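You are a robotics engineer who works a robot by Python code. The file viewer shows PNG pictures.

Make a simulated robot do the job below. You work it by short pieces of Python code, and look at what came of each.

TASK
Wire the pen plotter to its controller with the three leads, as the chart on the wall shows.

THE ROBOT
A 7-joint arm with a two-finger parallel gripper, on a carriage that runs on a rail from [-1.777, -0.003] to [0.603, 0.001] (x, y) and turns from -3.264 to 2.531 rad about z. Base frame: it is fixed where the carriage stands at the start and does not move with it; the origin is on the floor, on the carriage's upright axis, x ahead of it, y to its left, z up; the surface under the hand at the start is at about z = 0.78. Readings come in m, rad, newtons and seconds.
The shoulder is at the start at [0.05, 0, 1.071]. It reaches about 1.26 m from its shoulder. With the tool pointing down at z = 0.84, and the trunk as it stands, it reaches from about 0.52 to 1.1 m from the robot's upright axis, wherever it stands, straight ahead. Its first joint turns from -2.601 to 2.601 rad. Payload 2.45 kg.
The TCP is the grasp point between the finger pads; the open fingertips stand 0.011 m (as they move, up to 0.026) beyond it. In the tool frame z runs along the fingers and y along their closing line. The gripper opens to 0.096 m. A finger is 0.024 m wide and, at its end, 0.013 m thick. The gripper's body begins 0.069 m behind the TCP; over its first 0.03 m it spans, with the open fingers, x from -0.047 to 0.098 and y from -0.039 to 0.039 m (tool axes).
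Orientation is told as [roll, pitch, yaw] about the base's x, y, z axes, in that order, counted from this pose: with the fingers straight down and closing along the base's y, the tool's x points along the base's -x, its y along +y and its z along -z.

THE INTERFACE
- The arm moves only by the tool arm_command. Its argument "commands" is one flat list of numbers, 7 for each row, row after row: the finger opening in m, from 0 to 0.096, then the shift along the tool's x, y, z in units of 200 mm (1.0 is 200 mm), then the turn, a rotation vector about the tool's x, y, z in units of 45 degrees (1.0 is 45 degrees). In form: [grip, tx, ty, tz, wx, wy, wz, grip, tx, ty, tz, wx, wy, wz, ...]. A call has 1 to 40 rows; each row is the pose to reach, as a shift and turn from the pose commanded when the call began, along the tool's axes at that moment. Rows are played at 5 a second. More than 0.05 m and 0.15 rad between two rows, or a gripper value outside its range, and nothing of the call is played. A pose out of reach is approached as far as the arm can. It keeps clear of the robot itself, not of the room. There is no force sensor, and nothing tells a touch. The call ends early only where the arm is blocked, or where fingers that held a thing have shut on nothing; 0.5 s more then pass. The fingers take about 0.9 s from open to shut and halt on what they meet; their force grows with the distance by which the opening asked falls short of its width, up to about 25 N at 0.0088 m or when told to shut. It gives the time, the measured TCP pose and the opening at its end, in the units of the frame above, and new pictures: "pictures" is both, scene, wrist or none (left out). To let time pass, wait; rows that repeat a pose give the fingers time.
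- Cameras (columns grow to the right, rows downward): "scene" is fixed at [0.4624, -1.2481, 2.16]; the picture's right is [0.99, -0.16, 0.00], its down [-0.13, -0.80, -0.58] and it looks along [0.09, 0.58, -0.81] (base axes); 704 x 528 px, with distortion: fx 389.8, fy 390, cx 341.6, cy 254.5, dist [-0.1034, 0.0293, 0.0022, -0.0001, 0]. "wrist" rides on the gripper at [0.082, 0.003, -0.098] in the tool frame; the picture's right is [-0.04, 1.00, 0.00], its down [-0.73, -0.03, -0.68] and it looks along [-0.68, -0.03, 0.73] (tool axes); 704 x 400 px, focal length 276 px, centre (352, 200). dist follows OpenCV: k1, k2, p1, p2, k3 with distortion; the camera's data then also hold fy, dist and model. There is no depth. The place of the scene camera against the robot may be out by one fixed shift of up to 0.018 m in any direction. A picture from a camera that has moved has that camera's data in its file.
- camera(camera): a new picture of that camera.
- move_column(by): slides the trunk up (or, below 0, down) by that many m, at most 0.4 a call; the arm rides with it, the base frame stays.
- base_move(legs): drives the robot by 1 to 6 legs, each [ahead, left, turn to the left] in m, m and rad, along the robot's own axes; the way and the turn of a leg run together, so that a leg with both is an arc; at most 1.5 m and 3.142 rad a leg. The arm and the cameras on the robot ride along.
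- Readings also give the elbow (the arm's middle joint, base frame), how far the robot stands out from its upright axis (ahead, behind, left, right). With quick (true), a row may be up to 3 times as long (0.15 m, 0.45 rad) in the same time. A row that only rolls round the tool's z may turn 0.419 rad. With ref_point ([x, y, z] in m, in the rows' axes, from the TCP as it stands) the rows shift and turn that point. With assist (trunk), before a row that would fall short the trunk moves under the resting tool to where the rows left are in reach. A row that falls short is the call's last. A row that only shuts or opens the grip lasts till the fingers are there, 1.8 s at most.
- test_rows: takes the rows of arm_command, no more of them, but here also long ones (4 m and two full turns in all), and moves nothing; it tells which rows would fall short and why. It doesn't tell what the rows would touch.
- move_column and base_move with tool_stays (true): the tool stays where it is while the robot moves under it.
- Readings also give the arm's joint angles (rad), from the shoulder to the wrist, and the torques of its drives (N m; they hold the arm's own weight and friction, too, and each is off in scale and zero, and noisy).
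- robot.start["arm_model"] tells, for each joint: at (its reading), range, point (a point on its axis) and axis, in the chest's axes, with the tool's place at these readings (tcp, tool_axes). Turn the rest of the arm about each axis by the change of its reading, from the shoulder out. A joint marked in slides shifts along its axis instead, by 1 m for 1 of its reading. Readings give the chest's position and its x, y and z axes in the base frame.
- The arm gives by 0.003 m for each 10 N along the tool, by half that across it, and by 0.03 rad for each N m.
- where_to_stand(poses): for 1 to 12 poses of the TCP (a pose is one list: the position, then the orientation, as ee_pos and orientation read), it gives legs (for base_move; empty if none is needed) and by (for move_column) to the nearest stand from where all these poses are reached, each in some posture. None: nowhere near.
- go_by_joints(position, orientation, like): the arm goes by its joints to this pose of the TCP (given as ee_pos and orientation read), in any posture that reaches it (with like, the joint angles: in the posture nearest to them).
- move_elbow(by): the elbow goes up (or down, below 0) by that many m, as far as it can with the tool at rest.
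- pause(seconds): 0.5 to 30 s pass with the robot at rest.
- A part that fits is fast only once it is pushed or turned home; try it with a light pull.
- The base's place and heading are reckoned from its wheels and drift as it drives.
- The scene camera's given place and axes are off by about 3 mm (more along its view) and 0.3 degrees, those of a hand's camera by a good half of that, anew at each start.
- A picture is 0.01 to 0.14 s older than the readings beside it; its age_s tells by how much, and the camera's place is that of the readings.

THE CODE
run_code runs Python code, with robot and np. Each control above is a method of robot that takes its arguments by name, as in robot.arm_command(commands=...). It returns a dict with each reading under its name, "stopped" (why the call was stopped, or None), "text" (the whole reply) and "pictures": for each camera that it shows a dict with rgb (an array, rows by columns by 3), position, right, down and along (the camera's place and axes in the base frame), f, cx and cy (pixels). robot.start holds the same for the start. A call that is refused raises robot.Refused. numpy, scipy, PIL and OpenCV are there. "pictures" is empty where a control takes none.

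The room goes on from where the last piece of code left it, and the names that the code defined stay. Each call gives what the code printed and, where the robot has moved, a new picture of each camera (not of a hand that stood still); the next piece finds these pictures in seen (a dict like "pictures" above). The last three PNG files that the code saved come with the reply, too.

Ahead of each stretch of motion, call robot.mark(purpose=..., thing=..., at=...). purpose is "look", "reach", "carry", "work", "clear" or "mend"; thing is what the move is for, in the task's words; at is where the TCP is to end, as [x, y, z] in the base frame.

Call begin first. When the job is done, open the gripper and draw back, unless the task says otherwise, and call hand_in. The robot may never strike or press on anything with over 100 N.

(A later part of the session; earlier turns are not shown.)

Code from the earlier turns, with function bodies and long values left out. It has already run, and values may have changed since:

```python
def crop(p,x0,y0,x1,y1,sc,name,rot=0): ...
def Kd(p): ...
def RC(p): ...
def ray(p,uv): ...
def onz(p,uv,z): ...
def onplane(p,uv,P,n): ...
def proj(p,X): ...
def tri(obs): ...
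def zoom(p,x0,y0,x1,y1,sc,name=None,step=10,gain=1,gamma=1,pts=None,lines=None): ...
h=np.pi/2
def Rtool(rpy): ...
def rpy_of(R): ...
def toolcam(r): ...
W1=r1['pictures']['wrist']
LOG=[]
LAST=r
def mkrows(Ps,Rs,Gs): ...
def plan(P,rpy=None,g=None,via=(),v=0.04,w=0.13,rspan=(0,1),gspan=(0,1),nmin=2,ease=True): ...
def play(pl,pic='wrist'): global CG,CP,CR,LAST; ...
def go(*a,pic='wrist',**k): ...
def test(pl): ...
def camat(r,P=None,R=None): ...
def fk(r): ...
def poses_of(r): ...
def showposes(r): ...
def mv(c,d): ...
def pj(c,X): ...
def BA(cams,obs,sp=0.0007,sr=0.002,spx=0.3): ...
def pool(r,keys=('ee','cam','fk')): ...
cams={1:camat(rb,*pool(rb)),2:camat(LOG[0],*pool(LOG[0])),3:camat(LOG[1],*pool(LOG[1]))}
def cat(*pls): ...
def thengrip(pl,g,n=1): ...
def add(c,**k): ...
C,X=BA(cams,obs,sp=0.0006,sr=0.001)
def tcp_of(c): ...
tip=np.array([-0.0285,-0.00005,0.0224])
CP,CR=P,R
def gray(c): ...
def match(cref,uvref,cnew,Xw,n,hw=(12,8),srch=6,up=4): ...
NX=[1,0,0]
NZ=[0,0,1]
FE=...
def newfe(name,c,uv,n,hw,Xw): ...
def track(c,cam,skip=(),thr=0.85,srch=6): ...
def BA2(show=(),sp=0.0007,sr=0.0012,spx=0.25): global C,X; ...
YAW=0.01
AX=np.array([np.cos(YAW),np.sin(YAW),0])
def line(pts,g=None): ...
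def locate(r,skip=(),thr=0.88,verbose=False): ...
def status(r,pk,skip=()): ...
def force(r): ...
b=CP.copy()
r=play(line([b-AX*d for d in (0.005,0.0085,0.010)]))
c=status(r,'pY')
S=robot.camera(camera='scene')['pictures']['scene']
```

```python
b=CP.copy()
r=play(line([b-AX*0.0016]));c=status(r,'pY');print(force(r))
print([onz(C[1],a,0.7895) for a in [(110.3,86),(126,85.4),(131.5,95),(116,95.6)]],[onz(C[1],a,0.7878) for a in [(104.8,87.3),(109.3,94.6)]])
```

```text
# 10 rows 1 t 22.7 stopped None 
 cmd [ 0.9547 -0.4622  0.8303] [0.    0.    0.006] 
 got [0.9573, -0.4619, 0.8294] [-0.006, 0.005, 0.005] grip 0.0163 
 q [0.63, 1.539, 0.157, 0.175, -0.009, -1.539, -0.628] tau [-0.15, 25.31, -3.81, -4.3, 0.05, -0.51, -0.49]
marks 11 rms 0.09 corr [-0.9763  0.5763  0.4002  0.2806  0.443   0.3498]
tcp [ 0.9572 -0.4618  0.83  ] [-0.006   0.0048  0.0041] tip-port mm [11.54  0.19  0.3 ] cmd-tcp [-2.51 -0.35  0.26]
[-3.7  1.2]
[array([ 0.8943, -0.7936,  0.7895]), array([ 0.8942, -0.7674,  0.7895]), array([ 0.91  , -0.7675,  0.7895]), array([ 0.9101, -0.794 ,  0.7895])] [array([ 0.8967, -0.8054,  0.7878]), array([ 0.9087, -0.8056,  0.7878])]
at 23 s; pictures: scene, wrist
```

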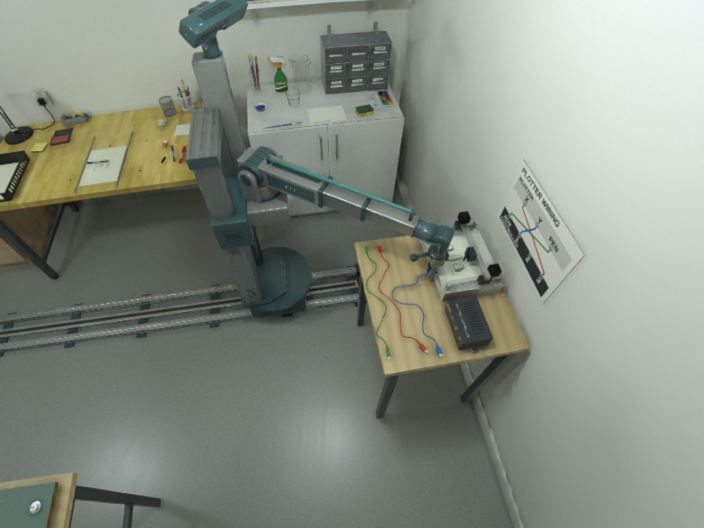

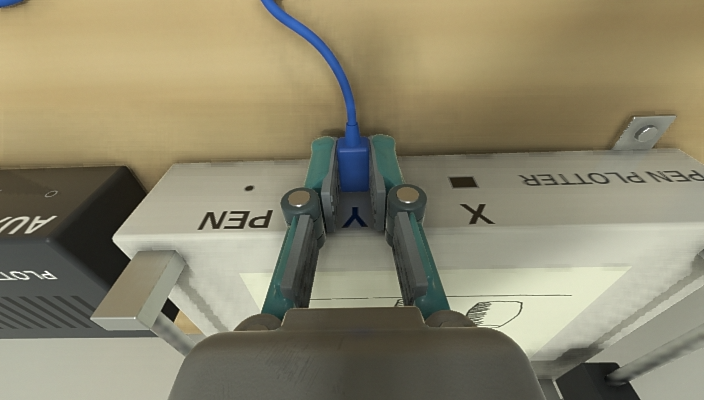

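```python
CR=Rtool([-0.003,0.004,0.006])
def release(thing,g=0.034):
    robot.mark(purpose='clear',thing=thing,at=list(CP+AX*0.0015))
    return play(line([CP+AX*0.0015],g=g),pic=None)
release('blue lead, plotter end')
robot.mark(purpose='reach',thing='blue lead, controller end',at=[0.902,-0.778,0.807])
pl=plan([0.902,-0.771,0.840],[0,0,-h],0.036,via=[CP+[-0.004,0,0.05],[0.915,-0.56,0.89],[0.902,-0.755,0.885]],rspan=(0.12,0.9))
test(pl)
if LAST['grip_width']>0.028:
    r=play(pl);showposes(r);W7=r['pictures']['wrist'];zoom(W7,230,60,420,200,7,'a.png');zoom(W7,420,0,704,260,5,'b.png',gamma=0.75)
```

```text
# 11 rows 1 t 23.5 stopped None 
 cmd [ 0.9562 -0.4621  0.8303] [-0.003  0.004  0.006] 
 got [0.9565, -0.4633, 0.8295] [-0.006, 0.004, 0.005] grip 0.034 
 q [0.63, 1.539, 0.155, 0.175, -0.007, -1.539, -0.628] tau [-1.11, 25.59, -0.59, -0.47, -0.23, 0.11, -0.23]
every row is in reach
# 12 rows 17 t 27.8 stopped None 
 cmd [ 0.902 -0.771  0.84 ] [ 0.      0.     -1.5708] 
 got [0.9027, -0.7734, 0.8393] [-0.003, 0.003, -1.571] grip 0.0371 
 q [0.927, 1.555, 0.248, 0.264, 0.0, -1.56, 0.648] tau [-0.54, 31.64, 0.3, -0.4, -0.11, 0.16, -0.33]
   cmd [ 0.902 -0.771  0.84 ] [ 0.      0.     -1.5708]
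   ee [ 0.9027 -0.7734  0.8393] [-0.003  0.003 -1.571]
   cam [ 0.9024 -0.773   0.8407] [-0.0023  0.0021 -1.572 ]
   fk [ 0.9041 -0.7724  0.8382] [-0.0031  0.004  -1.5706]
at 28 s; pictures: scene, wrist, a.png, b.png
```

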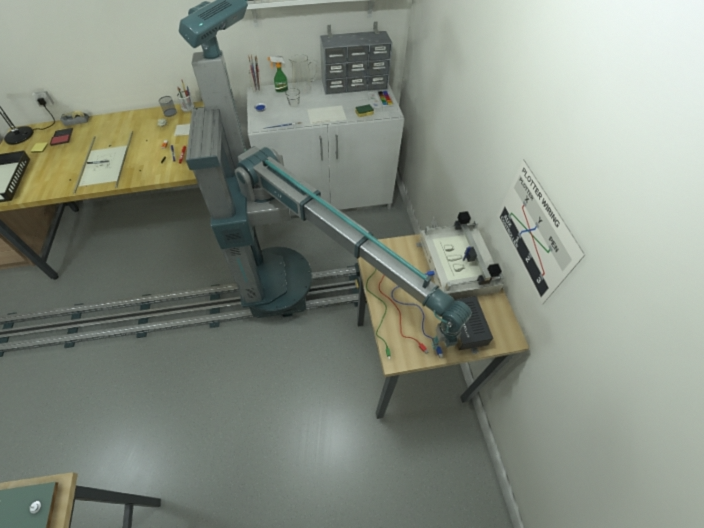

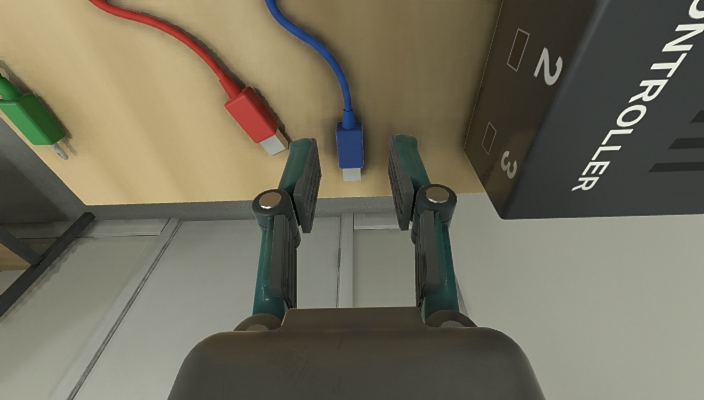

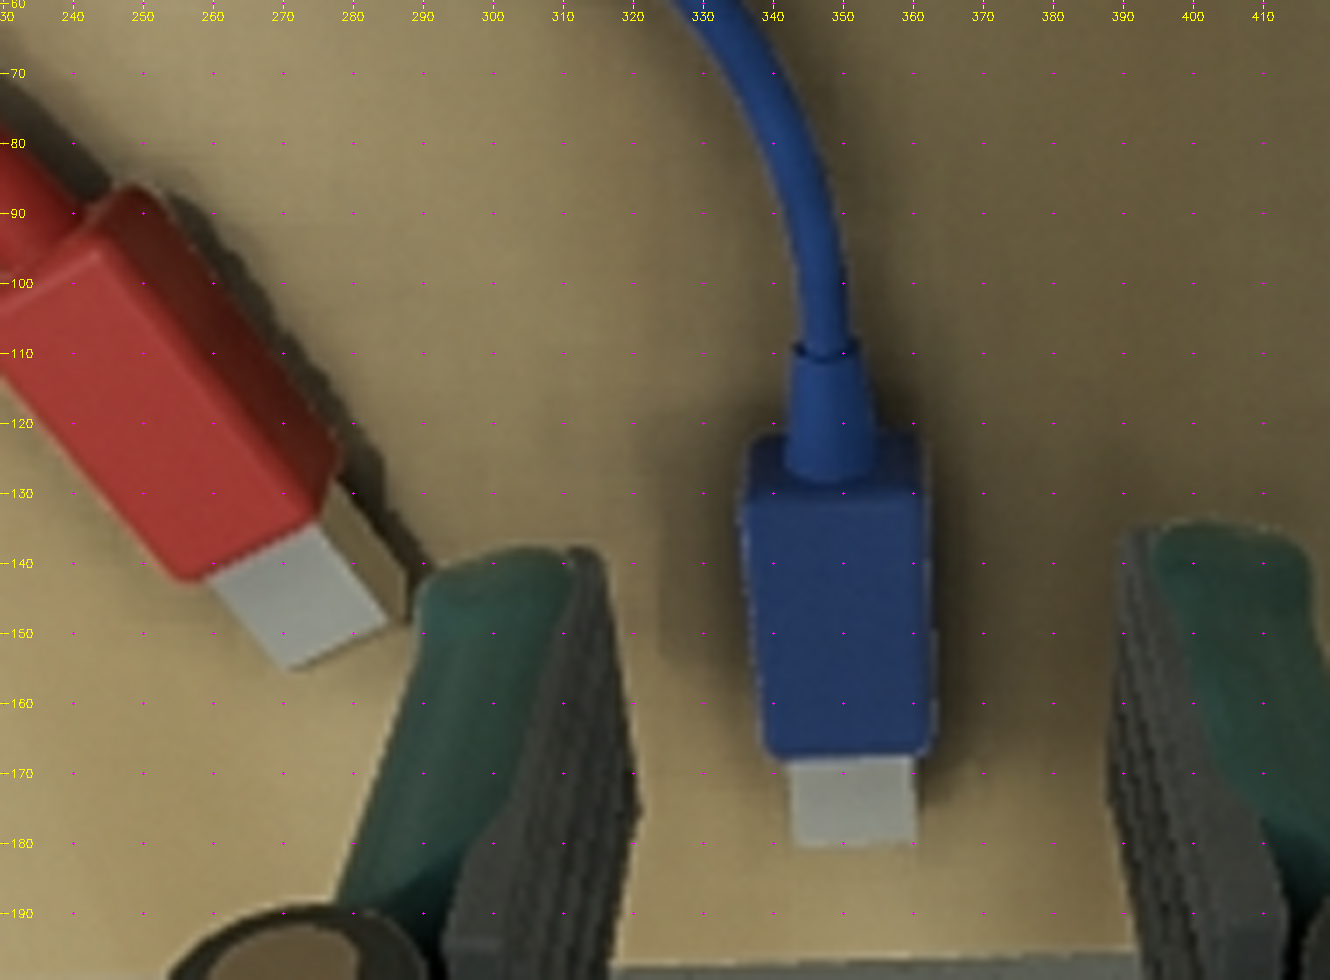

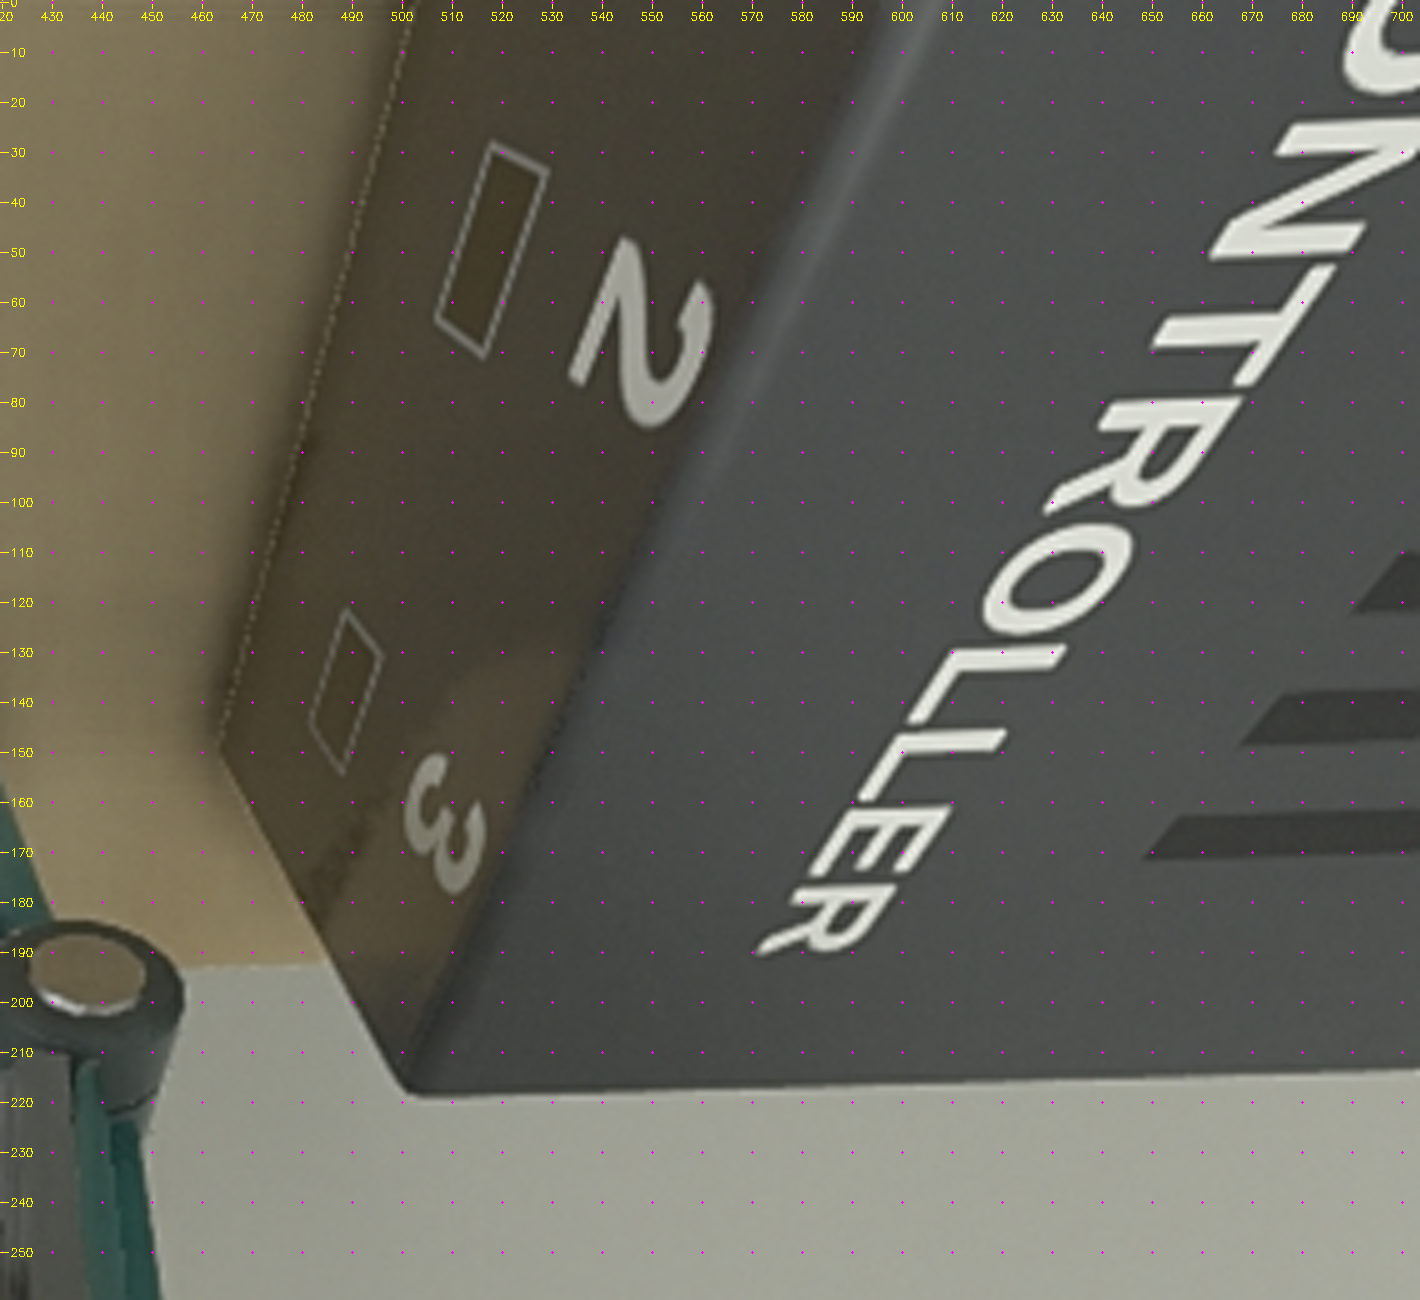

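```python
def quadc(q):
    a=[np.r_[p,1] for p in q];x=np.cross(np.cross(a[0],a[2]),np.cross(a[1],a[3]));return tuple(x[:2]/x[2])
cams[7]=camat(r,*pool(r))
q2=[(517.9,28.7),(528.7,34),(516.2,70.6),(507,63.4)];q3=[(488.8,121.6),(495.8,131),(488,153.7),(481.5,144.6)]
add(7,p2=quadc(q2),p3=quadc(q3),bs1=(343,180.7),bs2=(360.6,179.9))
add(1,p2=(171.3,134.8),p3=(148.4,135.5),bs1=(104.8,87.3),bs2=(109.3,94.6))
BA2((7,));print(X['bs1'],X['bs2'])
P,R=tcp_of(C[7]);print(P,rpy_of(R))
def plugpose(c,rear,front,tipc,zt=0.7895,zs=0.7878):
    a=np.mean([onz(c,u,zt) for u in rear],0);b=np.mean([onz(c,u,zt) for u in front],0);T=[onz(c,u,zs) for u in tipc];t=np.mean(T,0)
    d=(t-a)[:2];yaw=np.arctan2(d[1],d[0]);d2=(b-a)[:2]
    print('rear',a,'front',b,'tip',t,'yaw',yaw,np.arctan2(d2[1],d2[0]),'len',np.linalg.norm(d),np.linalg.norm(d2),'shell w',np.linalg.norm(T[0]-T[-1]))
    return t,yaw
t,yw=plugpose(C[7],[(335.8,131),(362.3,129.8)],[(338.5,168),(363,167)],[(343,180.7),(360.6,179.9)])
print('red tip',onz(C[7],(285,148.4),0.7878),onz(C[7],(271,155.2),0.7878))
plugpose(C[3],[(336.5,126.5),(366,125.5)],[(366,167.2),(339.3,168)],[(363.5,181.5),(344.4,182)])
```

```text
faces [0.974  0.9726 0.0146] rms 0.15626490327287423
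7 [ 1.5028  2.5336 -0.3259  0.4903 -0.3281  0.0821] [('p2', [0.0, 0.0]), ('p3', [-0.0, -0.0]), ('bs1', [0.0, -0.1]), ('bs2', [-0.0, 0.0])]
{'shellA': array([ 0.8929, -0.2841,  0.7876]), 'shellB': array([ 0.9049, -0.284 ,  0.7874]), 'rs2': array([ 0.7753, -0.2636,  0.7874]), 'gp': array([ 0.7279, -0.2589,  0.7839]), 'pX': array([ 0.9732, -0.4022,  0.8077]), 'pY': array([ 0.974 , -0.4624,  0.807 ]), 'pPEN': array([ 0.9749, -0.5229,  0.8065]), 'pAUX': array([ 0.9752, -0.64  ,  0.807 ]), 'p1': array([ 0.9758, -0.6825,  0.8068]), 'p2': array([ 0.9749, -0.7232,  0.8082]), 'p3': array([ 0.9754, -0.7652,  0.8077])}
[ 0.8961 -0.8058  0.7887] [ 0.9081 -0.8057  0.7887]
[ 0.9046 -0.7703  0.8391] [-0.0025  0.0035 -1.5711]
rear [ 0.902  -0.7678  0.7895] front [ 0.9018 -0.7945  0.7895] tip [ 0.902  -0.8065  0.7878] yaw -1.5686417629414844 -1.575512683677633 len 0.03864328825465712 0.026657696123194647 shell w 0.012089717327045417
red tip [ 0.8614 -0.7796  0.7878] [ 0.8515 -0.7843  0.7878]
rear [ 0.8988 -0.3233  0.7895] front [ 0.8992 -0.2964  0.7895] tip [ 0.8988 -0.2843  0.7878] yaw 1.5708573721019363 1.5583708973418082 len 0.03902166410135939 0.02689354419911295 shell w 0.011989541212801609
at 28 s; pictures: none, as the robot has not moved
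```

```python
def grasp(c,t,yaw,thing,back=0.0285,z=0.8068,g=None):
    global CP,CR
    P,R=tcp_of(c);CP=P.copy()
    G=np.array([t[0]-back*np.cos(yaw),t[1]-back*np.sin(yaw),z])
    robot.mark(purpose='reach',thing=thing,at=list(G))
    r=play(thengrip(plan(G,[0,0,yaw],g,via=[G+[0,0,0.6*(P[2]-z)]],v=0.014,rspan=(0,0.6),gspan=(0,0.5)),0.0));showposes(r);return r
CR=Rtool([-0.002,0.0025,-h])
r=grasp(C[7],t,yw,'blue lead, controller end');W8=r['pictures']['wrist'];R8=r
zoom(W8,325,130,385,215,12,'a.png',step=5,gamma=0.75);zoom(W8,450,30,704,290,5,'b.png',gamma=0.75)
```

```text
# 13 rows 6 t 30.1 stopped None 
 cmd [ 0.902  -0.778   0.8068] [ 0.      0.     -1.5686] 
 got [0.898, -0.779, 0.8057] [0.001, -0.001, -1.57] grip 0.0161 
 q [0.935, 1.522, 0.25, 0.265, 0.0, -1.52, 0.641] tau [-1.43, 32.11, -0.66, -1.46, -0.15, 0.16, -0.31]
   cmd [ 0.902  -0.778   0.8068] [ 0.      0.     -1.5686]
   ee [ 0.898  -0.779   0.8057] [ 0.001 -0.001 -1.57 ]
   cam [ 0.8999 -0.7792  0.8077] [ 0.0017 -0.004  -1.5709]
   fk [ 0.9    -0.7798  0.806 ] [ 0.0011 -0.0016 -1.5716]
at 30 s; pictures: scene, wrist, a.png, b.png
```

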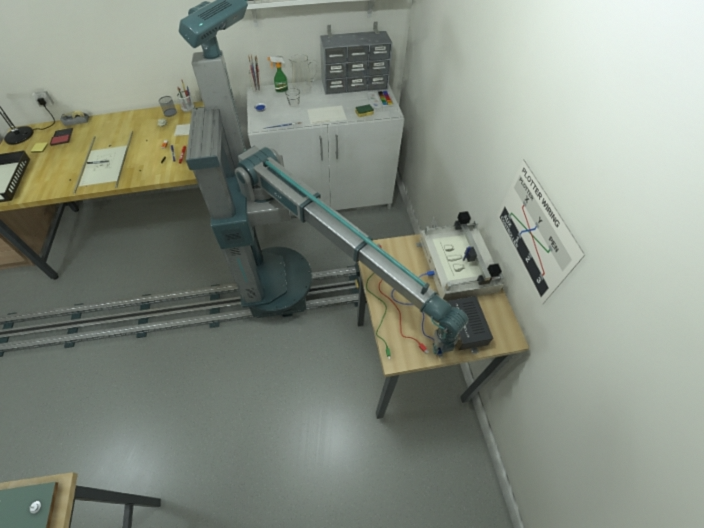

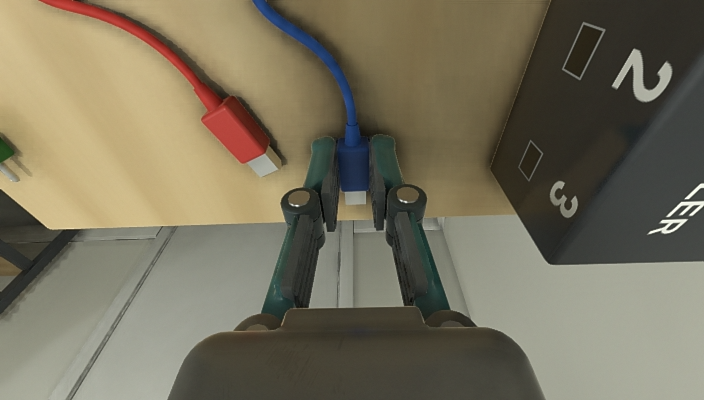

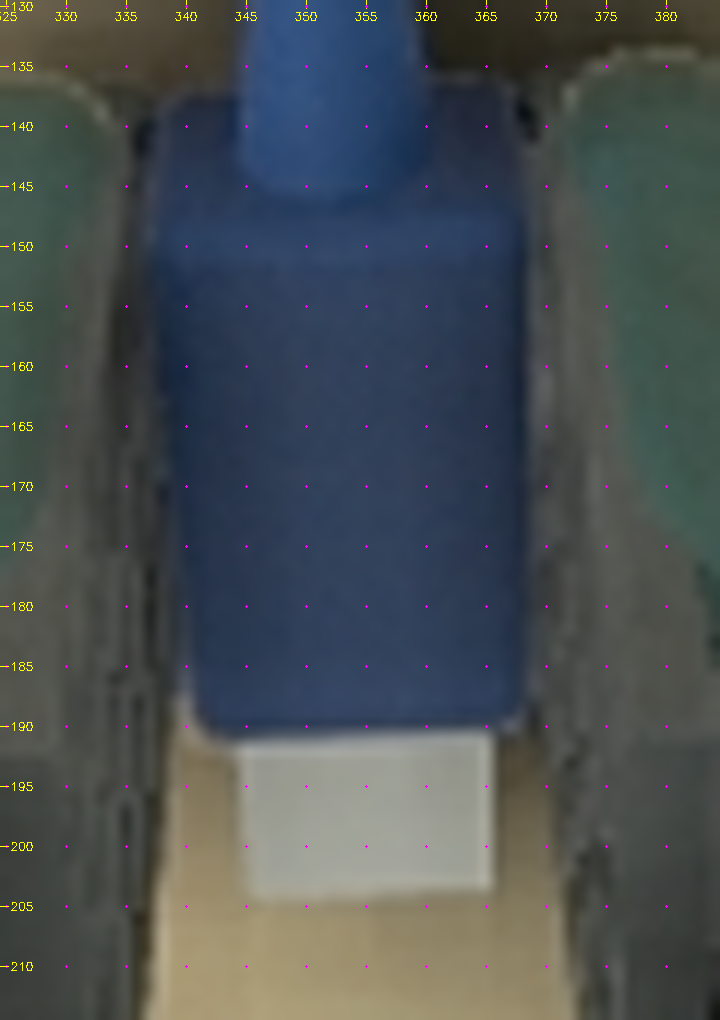

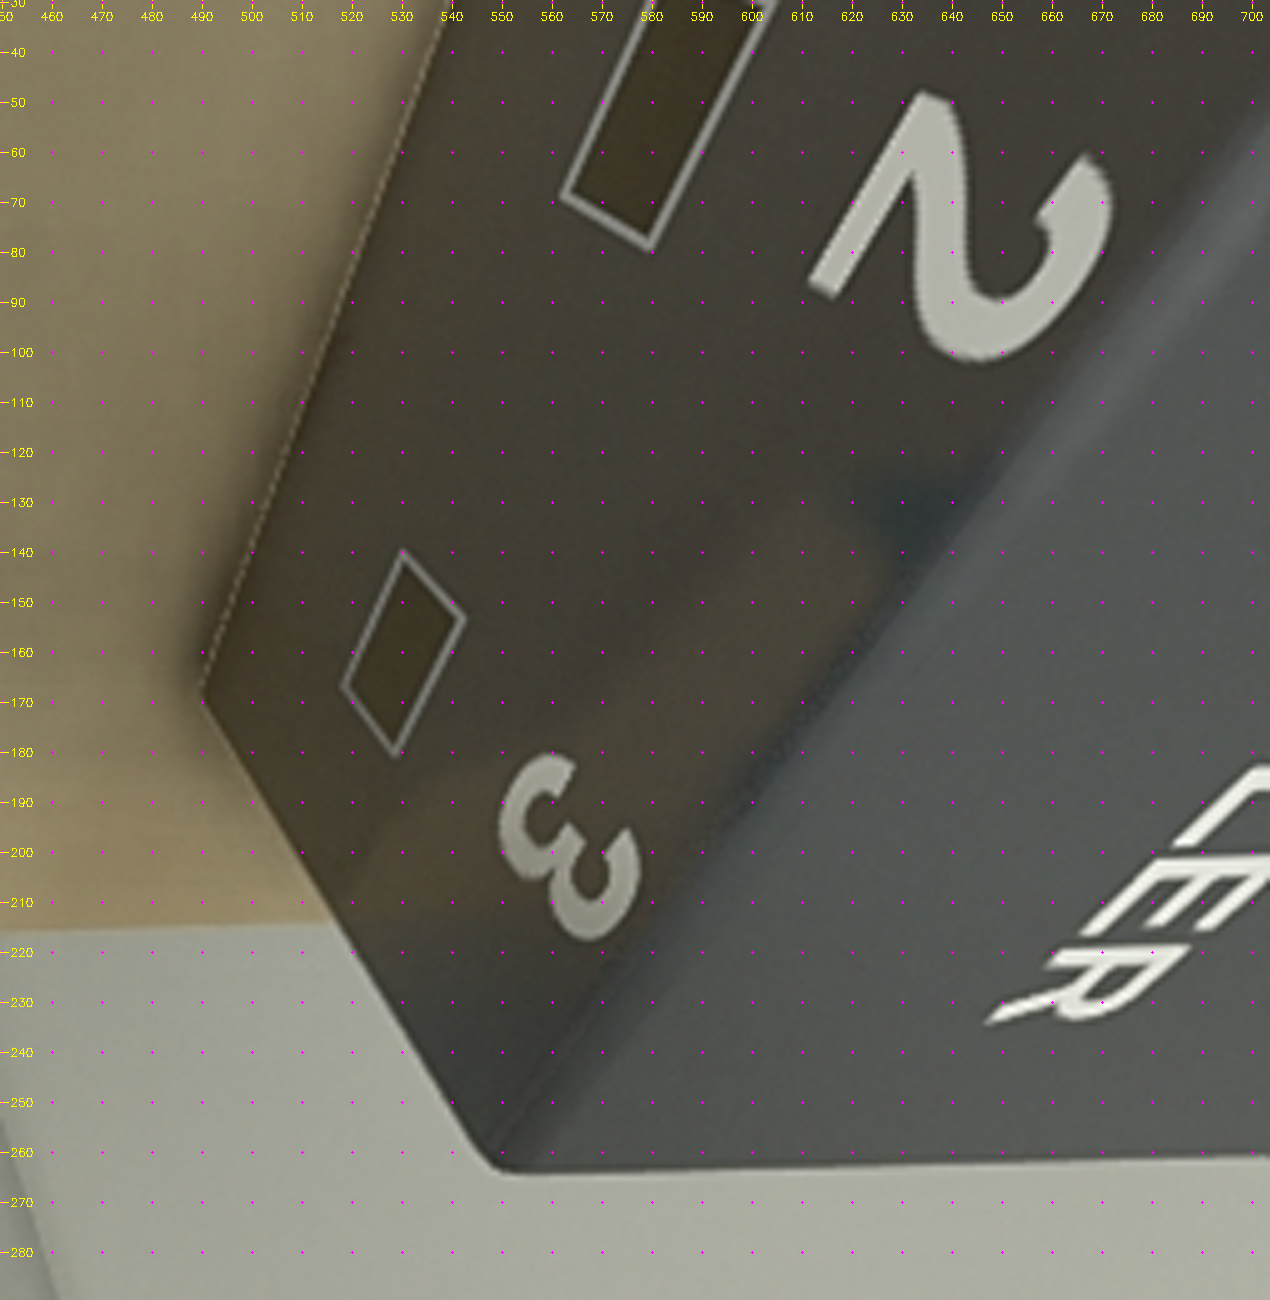

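```python
CP=np.array([0.900,-0.7795,0.8066])
def carry(pk,thing,via,gap=0.009,rspan=(0.1,0.85),v=0.03):
    G=X[pk]-Rtool([0,0,YAW])@tip-gap*AX
    robot.mark(purpose='carry',thing=thing,at=list(G))
    pl=plan(G,[0,0,YAW],via=via,v=v,rspan=rspan);t=robot.test_rows(commands=mkrows(*pl))['text']
    assert 'every row' in t,t
    r=play(pl);showposes(r);return r
YAW=0.006;AX=np.array([np.cos(0.01),np.sin(0.01),0])
r=carry('p1','blue lead to controller port 1',[[0.90,-0.777,0.845],[0.918,-0.685,0.842]]);W9=r['pictures']['wrist'];R9=r
zoom(W9,325,180,385,250,14,'a.png',step=5,gamma=0.6);zoom(W9,230,170,540,320,4.5,'b.png',gamma=0.7)
```

```text
# 14 rows 16 t 33.9 stopped None 
 cmd [ 0.9383 -0.6827  0.8292] [0.    0.    0.006] 
 got [0.9383, -0.684, 0.829] [0.0, -0.006, 0.006] grip 0.0161 
 q [0.84, 1.545, 0.223, 0.239, 0.005, -1.541, -0.841] tau [-1.53, 30.45, 0.62, -0.51, -0.06, 0.24, -0.36]
   cmd [ 0.9383 -0.6827  0.8292] [0.    0.    0.006]
   ee [ 0.9383 -0.684   0.829 ] [ 0.    -0.006  0.006]
   cam [ 0.9377 -0.683   0.8316] [-0.0006 -0.0058  0.0033]
   fk [ 0.9376 -0.682   0.8298] [ 0.0004 -0.0063  0.0053]
at 34 s; pictures: scene, wrist, a.png, b.png
```

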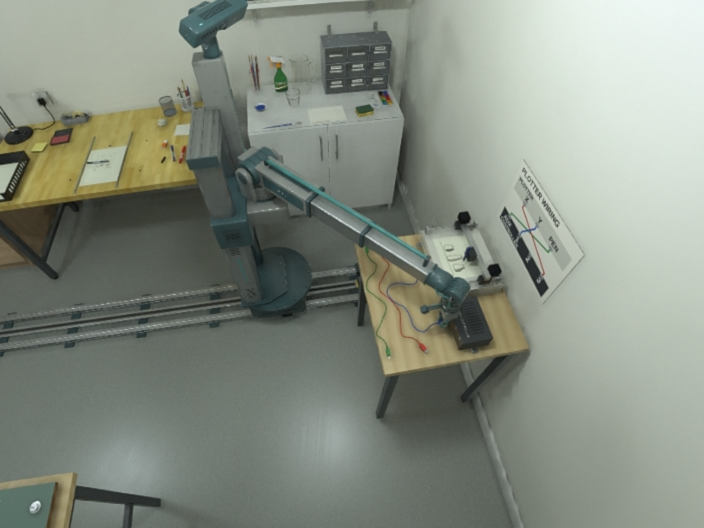

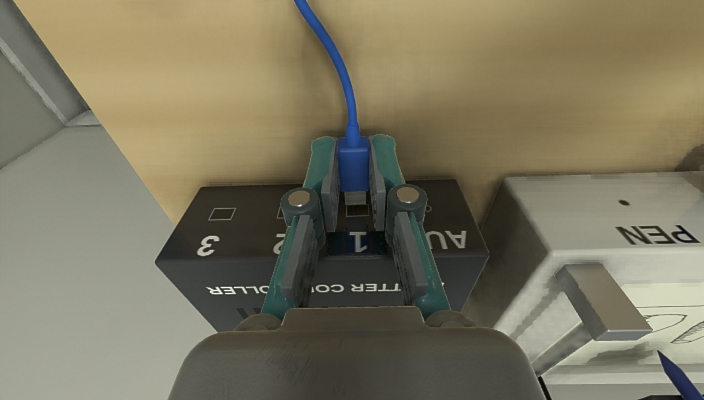

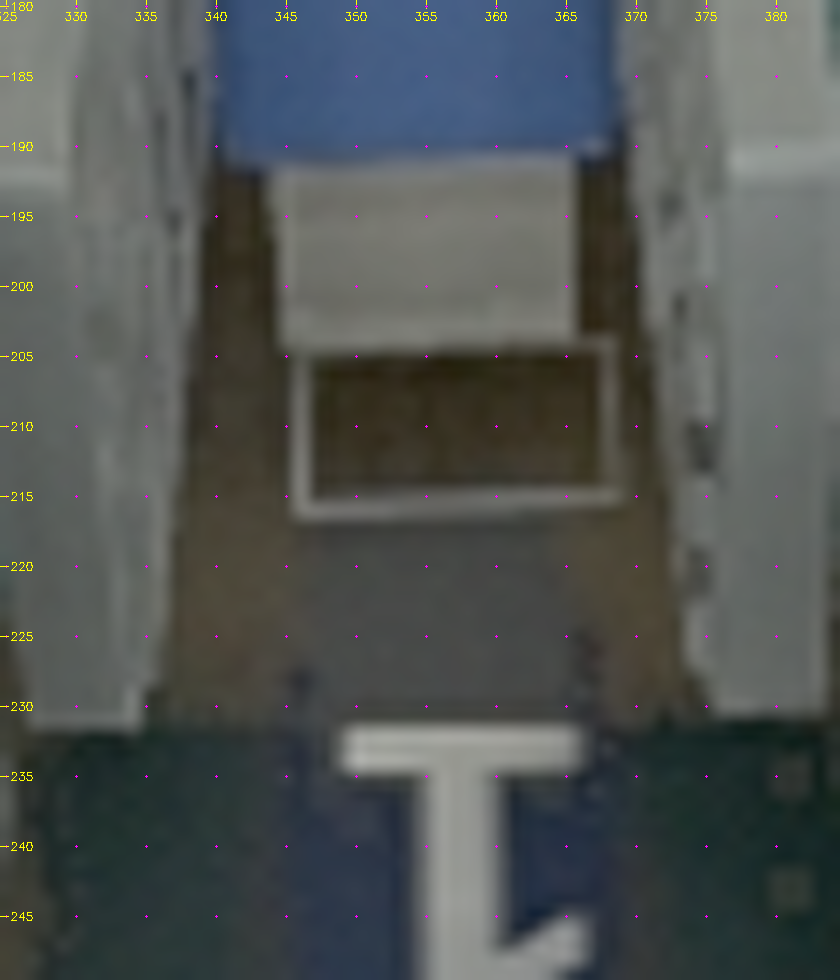

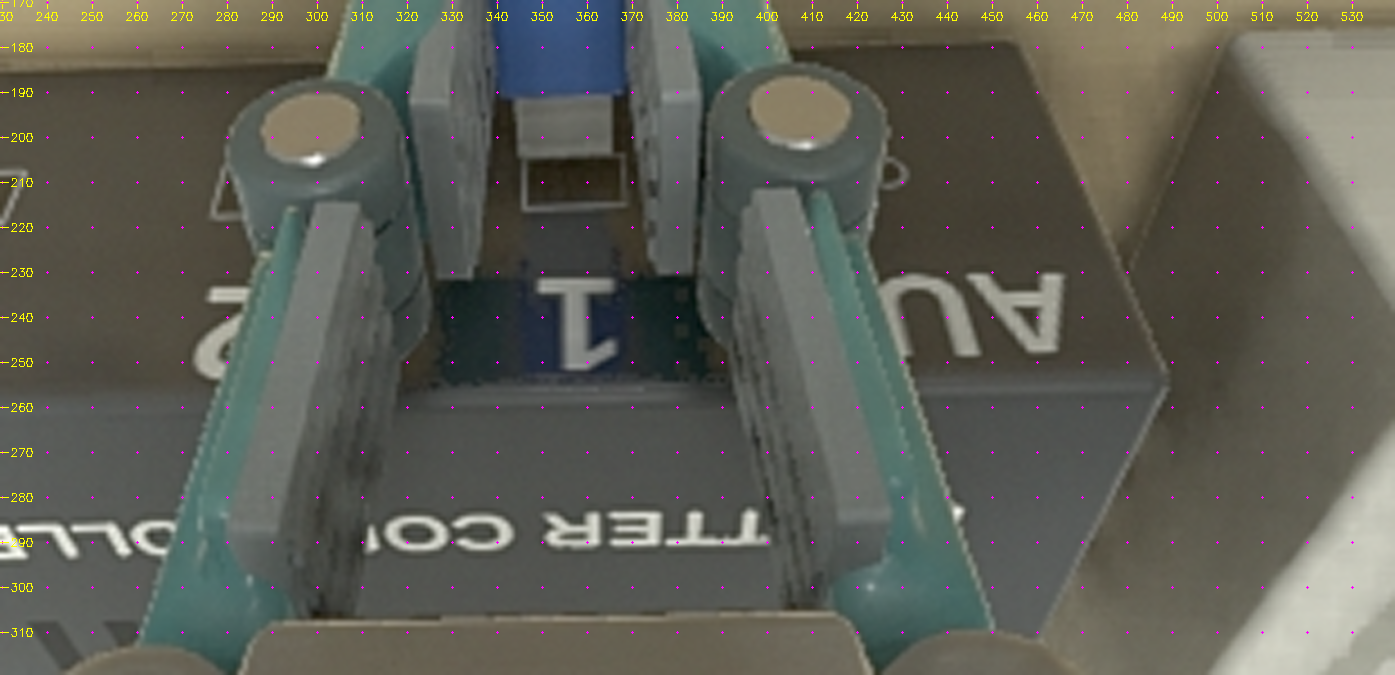

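```python
FE['p3']=(7,NX,(14,10));FE['p2']=(7,NX,(16,14))
newfe('n3',7,(508.5,164),NX,(13,12),X['p3']);newfe('n2',7,(548,66),NX,(14,13),X['p2']);newfe('tER',7,(592,175),NZ,(12,7),X['PLO']);newfe('tLL',7,(610,142),NZ,(12,7),X['PLO'])
newfe('A',5,(80,260),NX,(11,10),X['pAUX']);newfe('tTER',5,(22,304),NZ,(14,6),X['PLO'])
track(8,camat(R8,*pool(R8)));track(9,camat(R9,*pool(R9)),skip=('p1','pAUX','p2','n2','AUX','PLO'))
add(9,p1=quadc([(346,204.8),(368.1,204),(368.4,214.8),(346,215.9)]))
track(10,camat(LOG[10],*pool(LOG[10])),skip=('pY',),thr=0.9)
BA2((7,8,9))
P,R=tcp_of(C[9]);print(P,rpy_of(R));print('grasp tcp',tcp_of(C[4])[0],tcp_of(C[8])[0])
P10,R10=tcp_of(C[10]);print('seated tip-port',(P10+R10@tip-X['pY'])*1000)
def shelltip(cg,uvs,zs=0.7876,half=0.0037):
    Pg,Rg=tcp_of(cg);T=[onz(cg,u,zs) for u in uvs];print('shell w',np.linalg.norm(T[0]-T[-1]));return Rg.T@(np.mean(T,0)-[0,0,half]-Pg)
print(shelltip(C[4],[(345,205.1),(365.6,204.5)]))
tip2=shelltip(C[8],[(345,204.5),(365.7,203.6)]);print(tip2,'tip-port',(P+R@tip2-X['p1'])*1000)
```

```text
[]
[('pPEN', 0.99), ('EN', 0.96), ('p3', 0.91), ('n3', 0.97), ('tER', 0.96), ('tLL', 0.95), ('A', 0.98), ('tTER', 0.89)]
[('X', 0.99), ('pX', 1.0), ('pPEN', 0.99), ('pAUX', 0.94), ('O', 0.96), ('Y', 0.98), ('EN', 0.96), ('ER', 0.96), ('PLO', 0.94), ('A', 0.99)]
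faces [0.9739 0.9736 0.0099] rms 0.14809901249370497
7 [ 2.2105  1.7309 -0.678   0.4872 -0.4112  0.1299] [('p2', [0.0, 0.0]), ('p3', [0.1, 0.1]), ('bs1', [0.0, -0.1]), ('bs2', [0.0, -0.0]), ('n3', [-0.1, 0.1]), ('tER', [0.0, -0.0]), ('tLL', [0.0, -0.1])]
8 [ 0.  0. -0. -0.  0.  0.] []
9 [ 0.0185  0.0814  0.1347 -0.0053 -0.2167  0.0623] [('pPEN', [-0.1, 0.0]), ('p1', [-0.1, 0.1]), ('EN', [0.1, -0.0]), ('p3', [0.1, -0.1]), ('n3', [0.1, 0.0]), ('tER', [-0.0, 0.0]), ('tLL', [-0.1, 0.0]), ('A', [0.1, -0.0]), ('tTER', [0.0, 0.0])]
{'shellA': array([ 0.8931, -0.284 ,  0.7874]), 'shellB': array([ 0.9051, -0.2839,  0.7873]), 'rs2': array([ 0.7752, -0.2633,  0.787 ]), 'gp': array([ 0.7277, -0.2586,  0.7835]), 'pX': array([ 0.9734, -0.4023,  0.8075]), 'pY': array([ 0.9739, -0.4625,  0.8072]), 'pPEN': array([ 0.9744, -0.5226,  0.8072]), 'pAUX': array([ 0.9754, -0.64  ,  0.807 ]), 'p1': array([ 0.9756, -0.6819,  0.8071]), 'p2': array([ 0.9762, -0.7243,  0.8068]), 'p3': array([ 0.9765, -0.7665,  0.8066])}
[ 0.9379 -0.6829  0.8303] [-0.0001 -0.0062  0.0049]
grasp tcp [ 0.8994 -0.3128  0.8064] [ 0.8993 -0.7793  0.8065]
seated tip-port [11.6226  0.1282  0.2187]
shell w 0.011965079651403311
[-0.0287 -0.      0.0225]
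shell w 0.012020734816525434
[-0.0283 -0.      0.0226] tip-port [-9.3058 -0.9315  0.7246]
at 34 s; pictures: none, as the robot has not moved
```

```python
tip=tip2;del cams[8]
def enter(err,thing,depth=0.0045):
    b=CP-np.array([0,err[1],err[2]])+[0,0.0001,0.0001];gap=-err[0]
    b=b-[0,AX[1]*gap,0]
    robot.mark(purpose='work',thing=thing,at=list(b+AX*(gap+0.0115)))
    n=max(3,int(np.ceil((gap+depth)/0.0028)))
    return play(line([b+AX*d for d in np.linspace(0,gap+depth,n+1)[1:]]))
SK=('p1','pAUX','p2','n2','AUX','PLO')
r=enter(P+R@tip-X['p1'],'blue lead into controller port 1');c=status(r,'p1',SK);print(force(r));zoom(r['pictures']['wrist'],325,170,385,230,14,'a.png',step=5,gamma=0.6)
```

```text
# 15 rows 5 t 35.2 stopped None 
 cmd [ 0.9521 -0.6816  0.8286] [0.    0.    0.006] 
 got [0.9493, -0.6823, 0.8301] [0.0, -0.004, 0.006] grip 0.0161 
 q [0.829, 1.545, 0.229, 0.243, 0.003, -1.543, -0.829] tau [-3.47, 29.59, 3.24, 2.58, 0.52, 0.74, -0.25]
marks 7 rms 0.11 corr [-0.4296  1.0828 -0.3848  0.0154 -0.0976 -0.1509]
tcp [ 0.9491 -0.6817  0.8304] [ 0.0003 -0.0043  0.004 ] tip-port mm [1.81 0.29 0.74] cmd-tcp [ 3.07  0.07 -1.79]
[ 4.3 -0.9]
at 35 s; pictures: scene, wrist, a.png
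```

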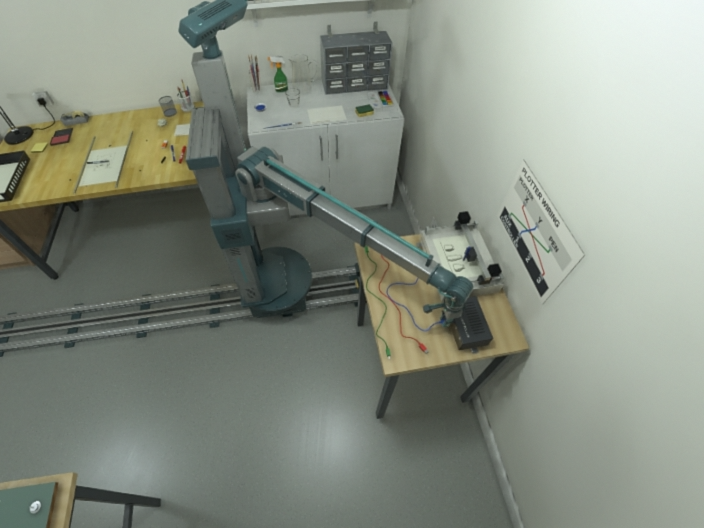

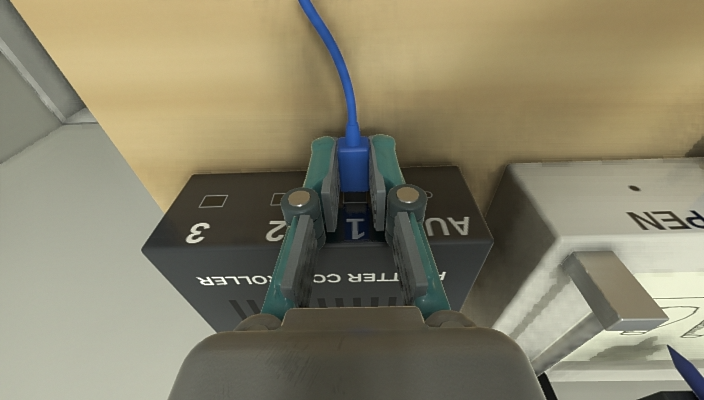

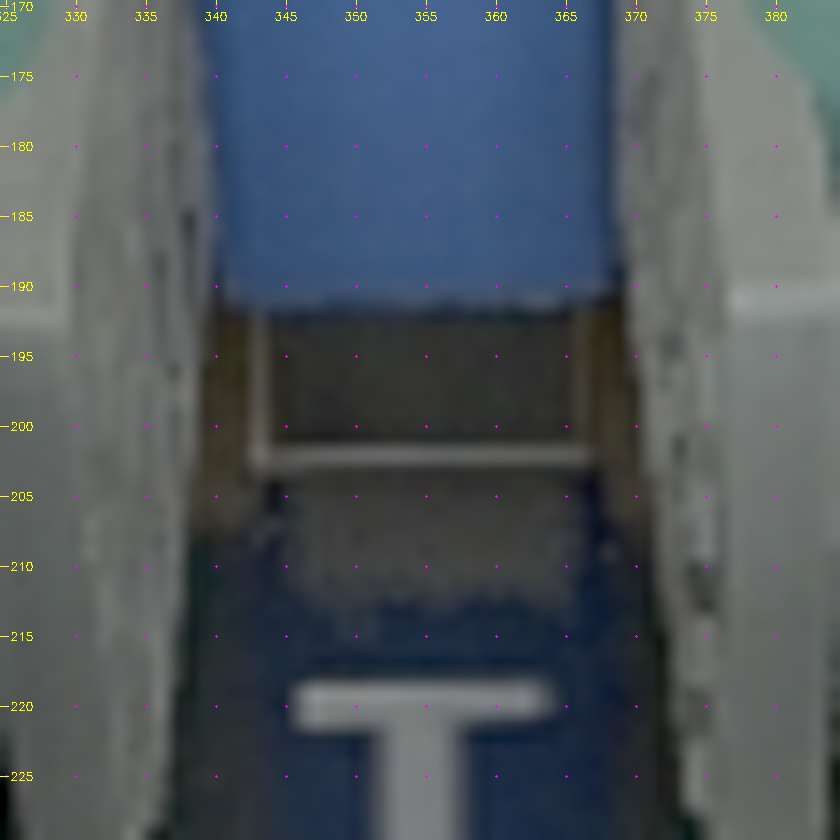

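```python
b=CP+[0,-0.0001,-0.0002]
r=play(line([b+AX*d for d in (0.003,0.006,0.009)]));c=status(r,'p1',SK);F=force(r);print(F)
P,R=tcp_of(c);d=(P+R@tip-X['p1'])[0]
if d>0.004 and F[0]<11:
    b=CP.copy();L=0.0116-d+(17-F[0])*0.00055
    r=play(line([b+AX*q for q in np.linspace(0,L,5)[1:]]));c=status(r,'p1',SK);print(force(r))
zoom(r['pictures']['wrist'],325,170,385,230,14,'a.png',step=5,gamma=0.6)
```

```text
# 16 rows 3 t 36.3 stopped None 
 cmd [ 0.9611 -0.6816  0.8284] [0.    0.    0.006] 
 got [0.9564, -0.6821, 0.8306] [0.001, 0.002, 0.003] grip 0.0161 
 q [0.824, 1.545, 0.23, 0.246, -0.002, -1.548, -0.824] tau [-6.84, 30.56, 6.65, 6.1, 1.36, 1.8, -0.28]
marks 8 rms 0.08 corr [ 0.4239  0.6043 -0.2319 -0.1678 -0.2755 -0.1329]
tcp [ 0.9558 -0.6821  0.8305] [0.0013 0.0017 0.0037] tip-port mm [ 8.39 -0.07  0.74] cmd-tcp [ 5.35  0.43 -2.16]
[ 9.4 -1.1]
# 17 rows 4 t 37.4 stopped None 
 cmd [ 0.9685 -0.6816  0.8284] [0.    0.    0.006] 
 got [0.9581, -0.6817, 0.8308] [0.002, 0.01, 0.001] grip 0.0161 
 q [0.819, 1.545, 0.232, 0.248, -0.007, -1.553, -0.817] tau [-13.99, 31.67, 15.45, 14.13, 3.09, 3.44, -0.2]
marks 7 rms 0.08 corr [ 0.038   0.2001 -1.0391 -0.1152 -0.1793  0.2663]
tcp [ 0.9584 -0.6819  0.8307] [0.0009 0.0091 0.0017] tip-port mm [10.81  0.    0.74] cmd-tcp [10.15  0.36 -2.37]
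[21.1 -2.5]
at 37 s; pictures: scene, wrist, a.png
```

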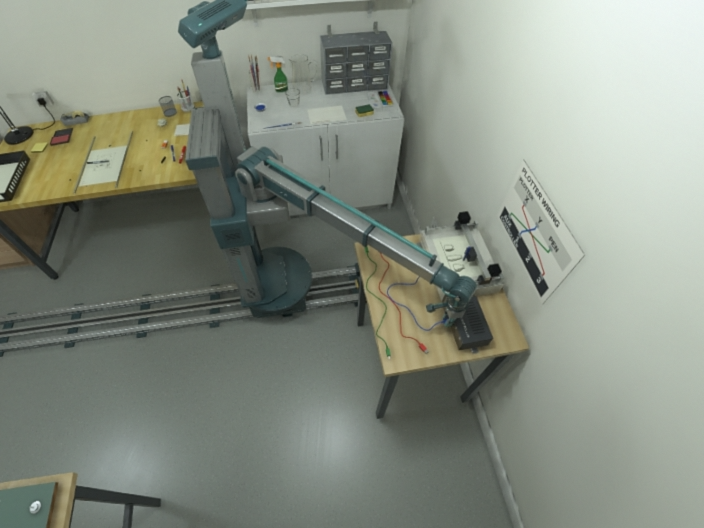

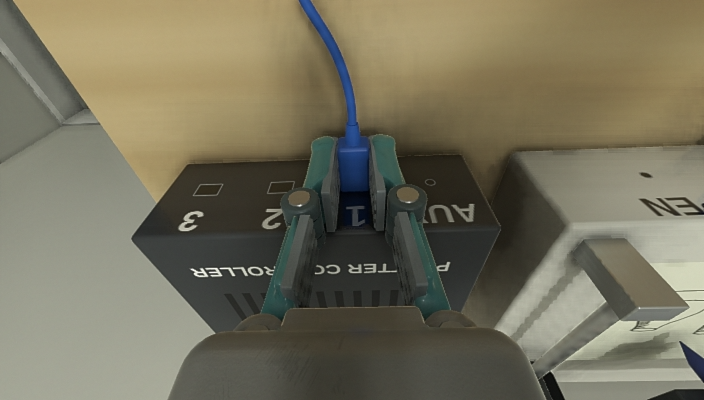

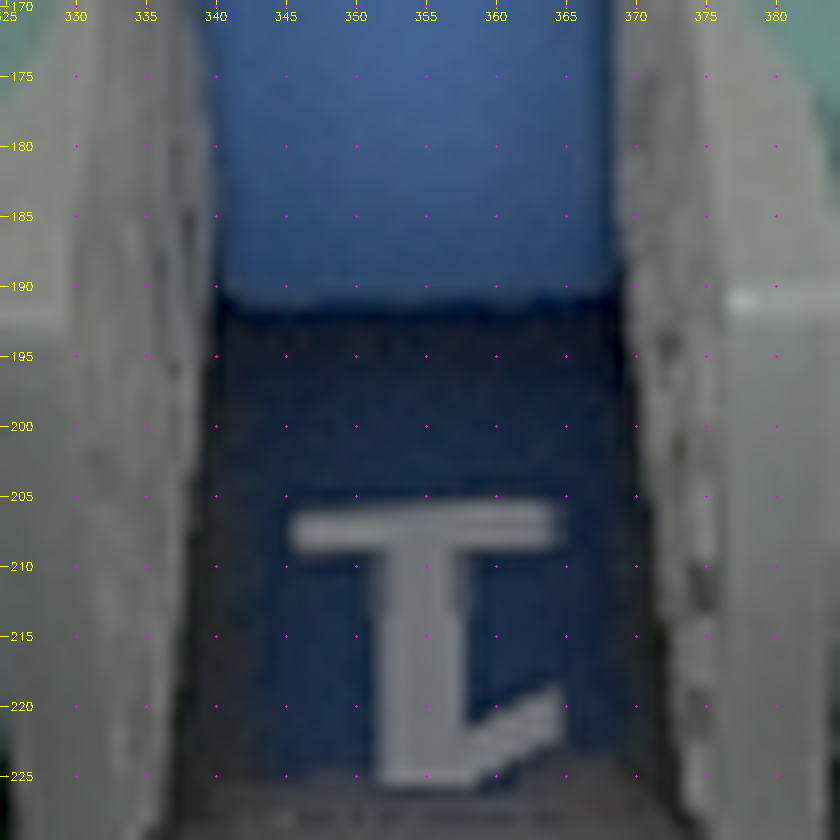

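```python
def pull(L,thing,dz=0):
    b=CP+[0,0,dz];robot.mark(purpose='work',thing=thing,at=list(b-AX*L))
    return play(line([b-AX*L*q for q in (0.45,0.8,1)]),pic='both')
r=pull(0.0123,'blue lead in port 1, light pull',0.0005);c=status(r,'p1',SK);print(force(r))
S=r['pictures']['scene'];zoom(S,350,225,510,380,7,'a.png')
```

```text
# 18 rows 3 t 38.2 stopped None 
 cmd [ 0.9562 -0.6817  0.8289] [0.    0.    0.006] 
 got [0.9578, -0.6816, 0.8305] [-0.004, -0.002, 0.0] grip 0.0161 
 q [0.824, 1.545, 0.23, 0.244, 0.0, -1.541, -0.82] tau [-2.11, 28.49, -2.35, -2.83, 0.09, -0.2, -0.37]
marks 7 rms 0.12 corr [ 1.1025  0.0182 -0.2686  0.8805 -0.1558  0.3719]
tcp [ 0.9581 -0.6817  0.8305] [-0.0028 -0.0039  0.0009] tip-port mm [10.82  0.06  0.83] cmd-tcp [-1.87  0.07 -1.59]
[-0.8  2.5]
at 38 s; pictures: scene, wrist, a.png
```

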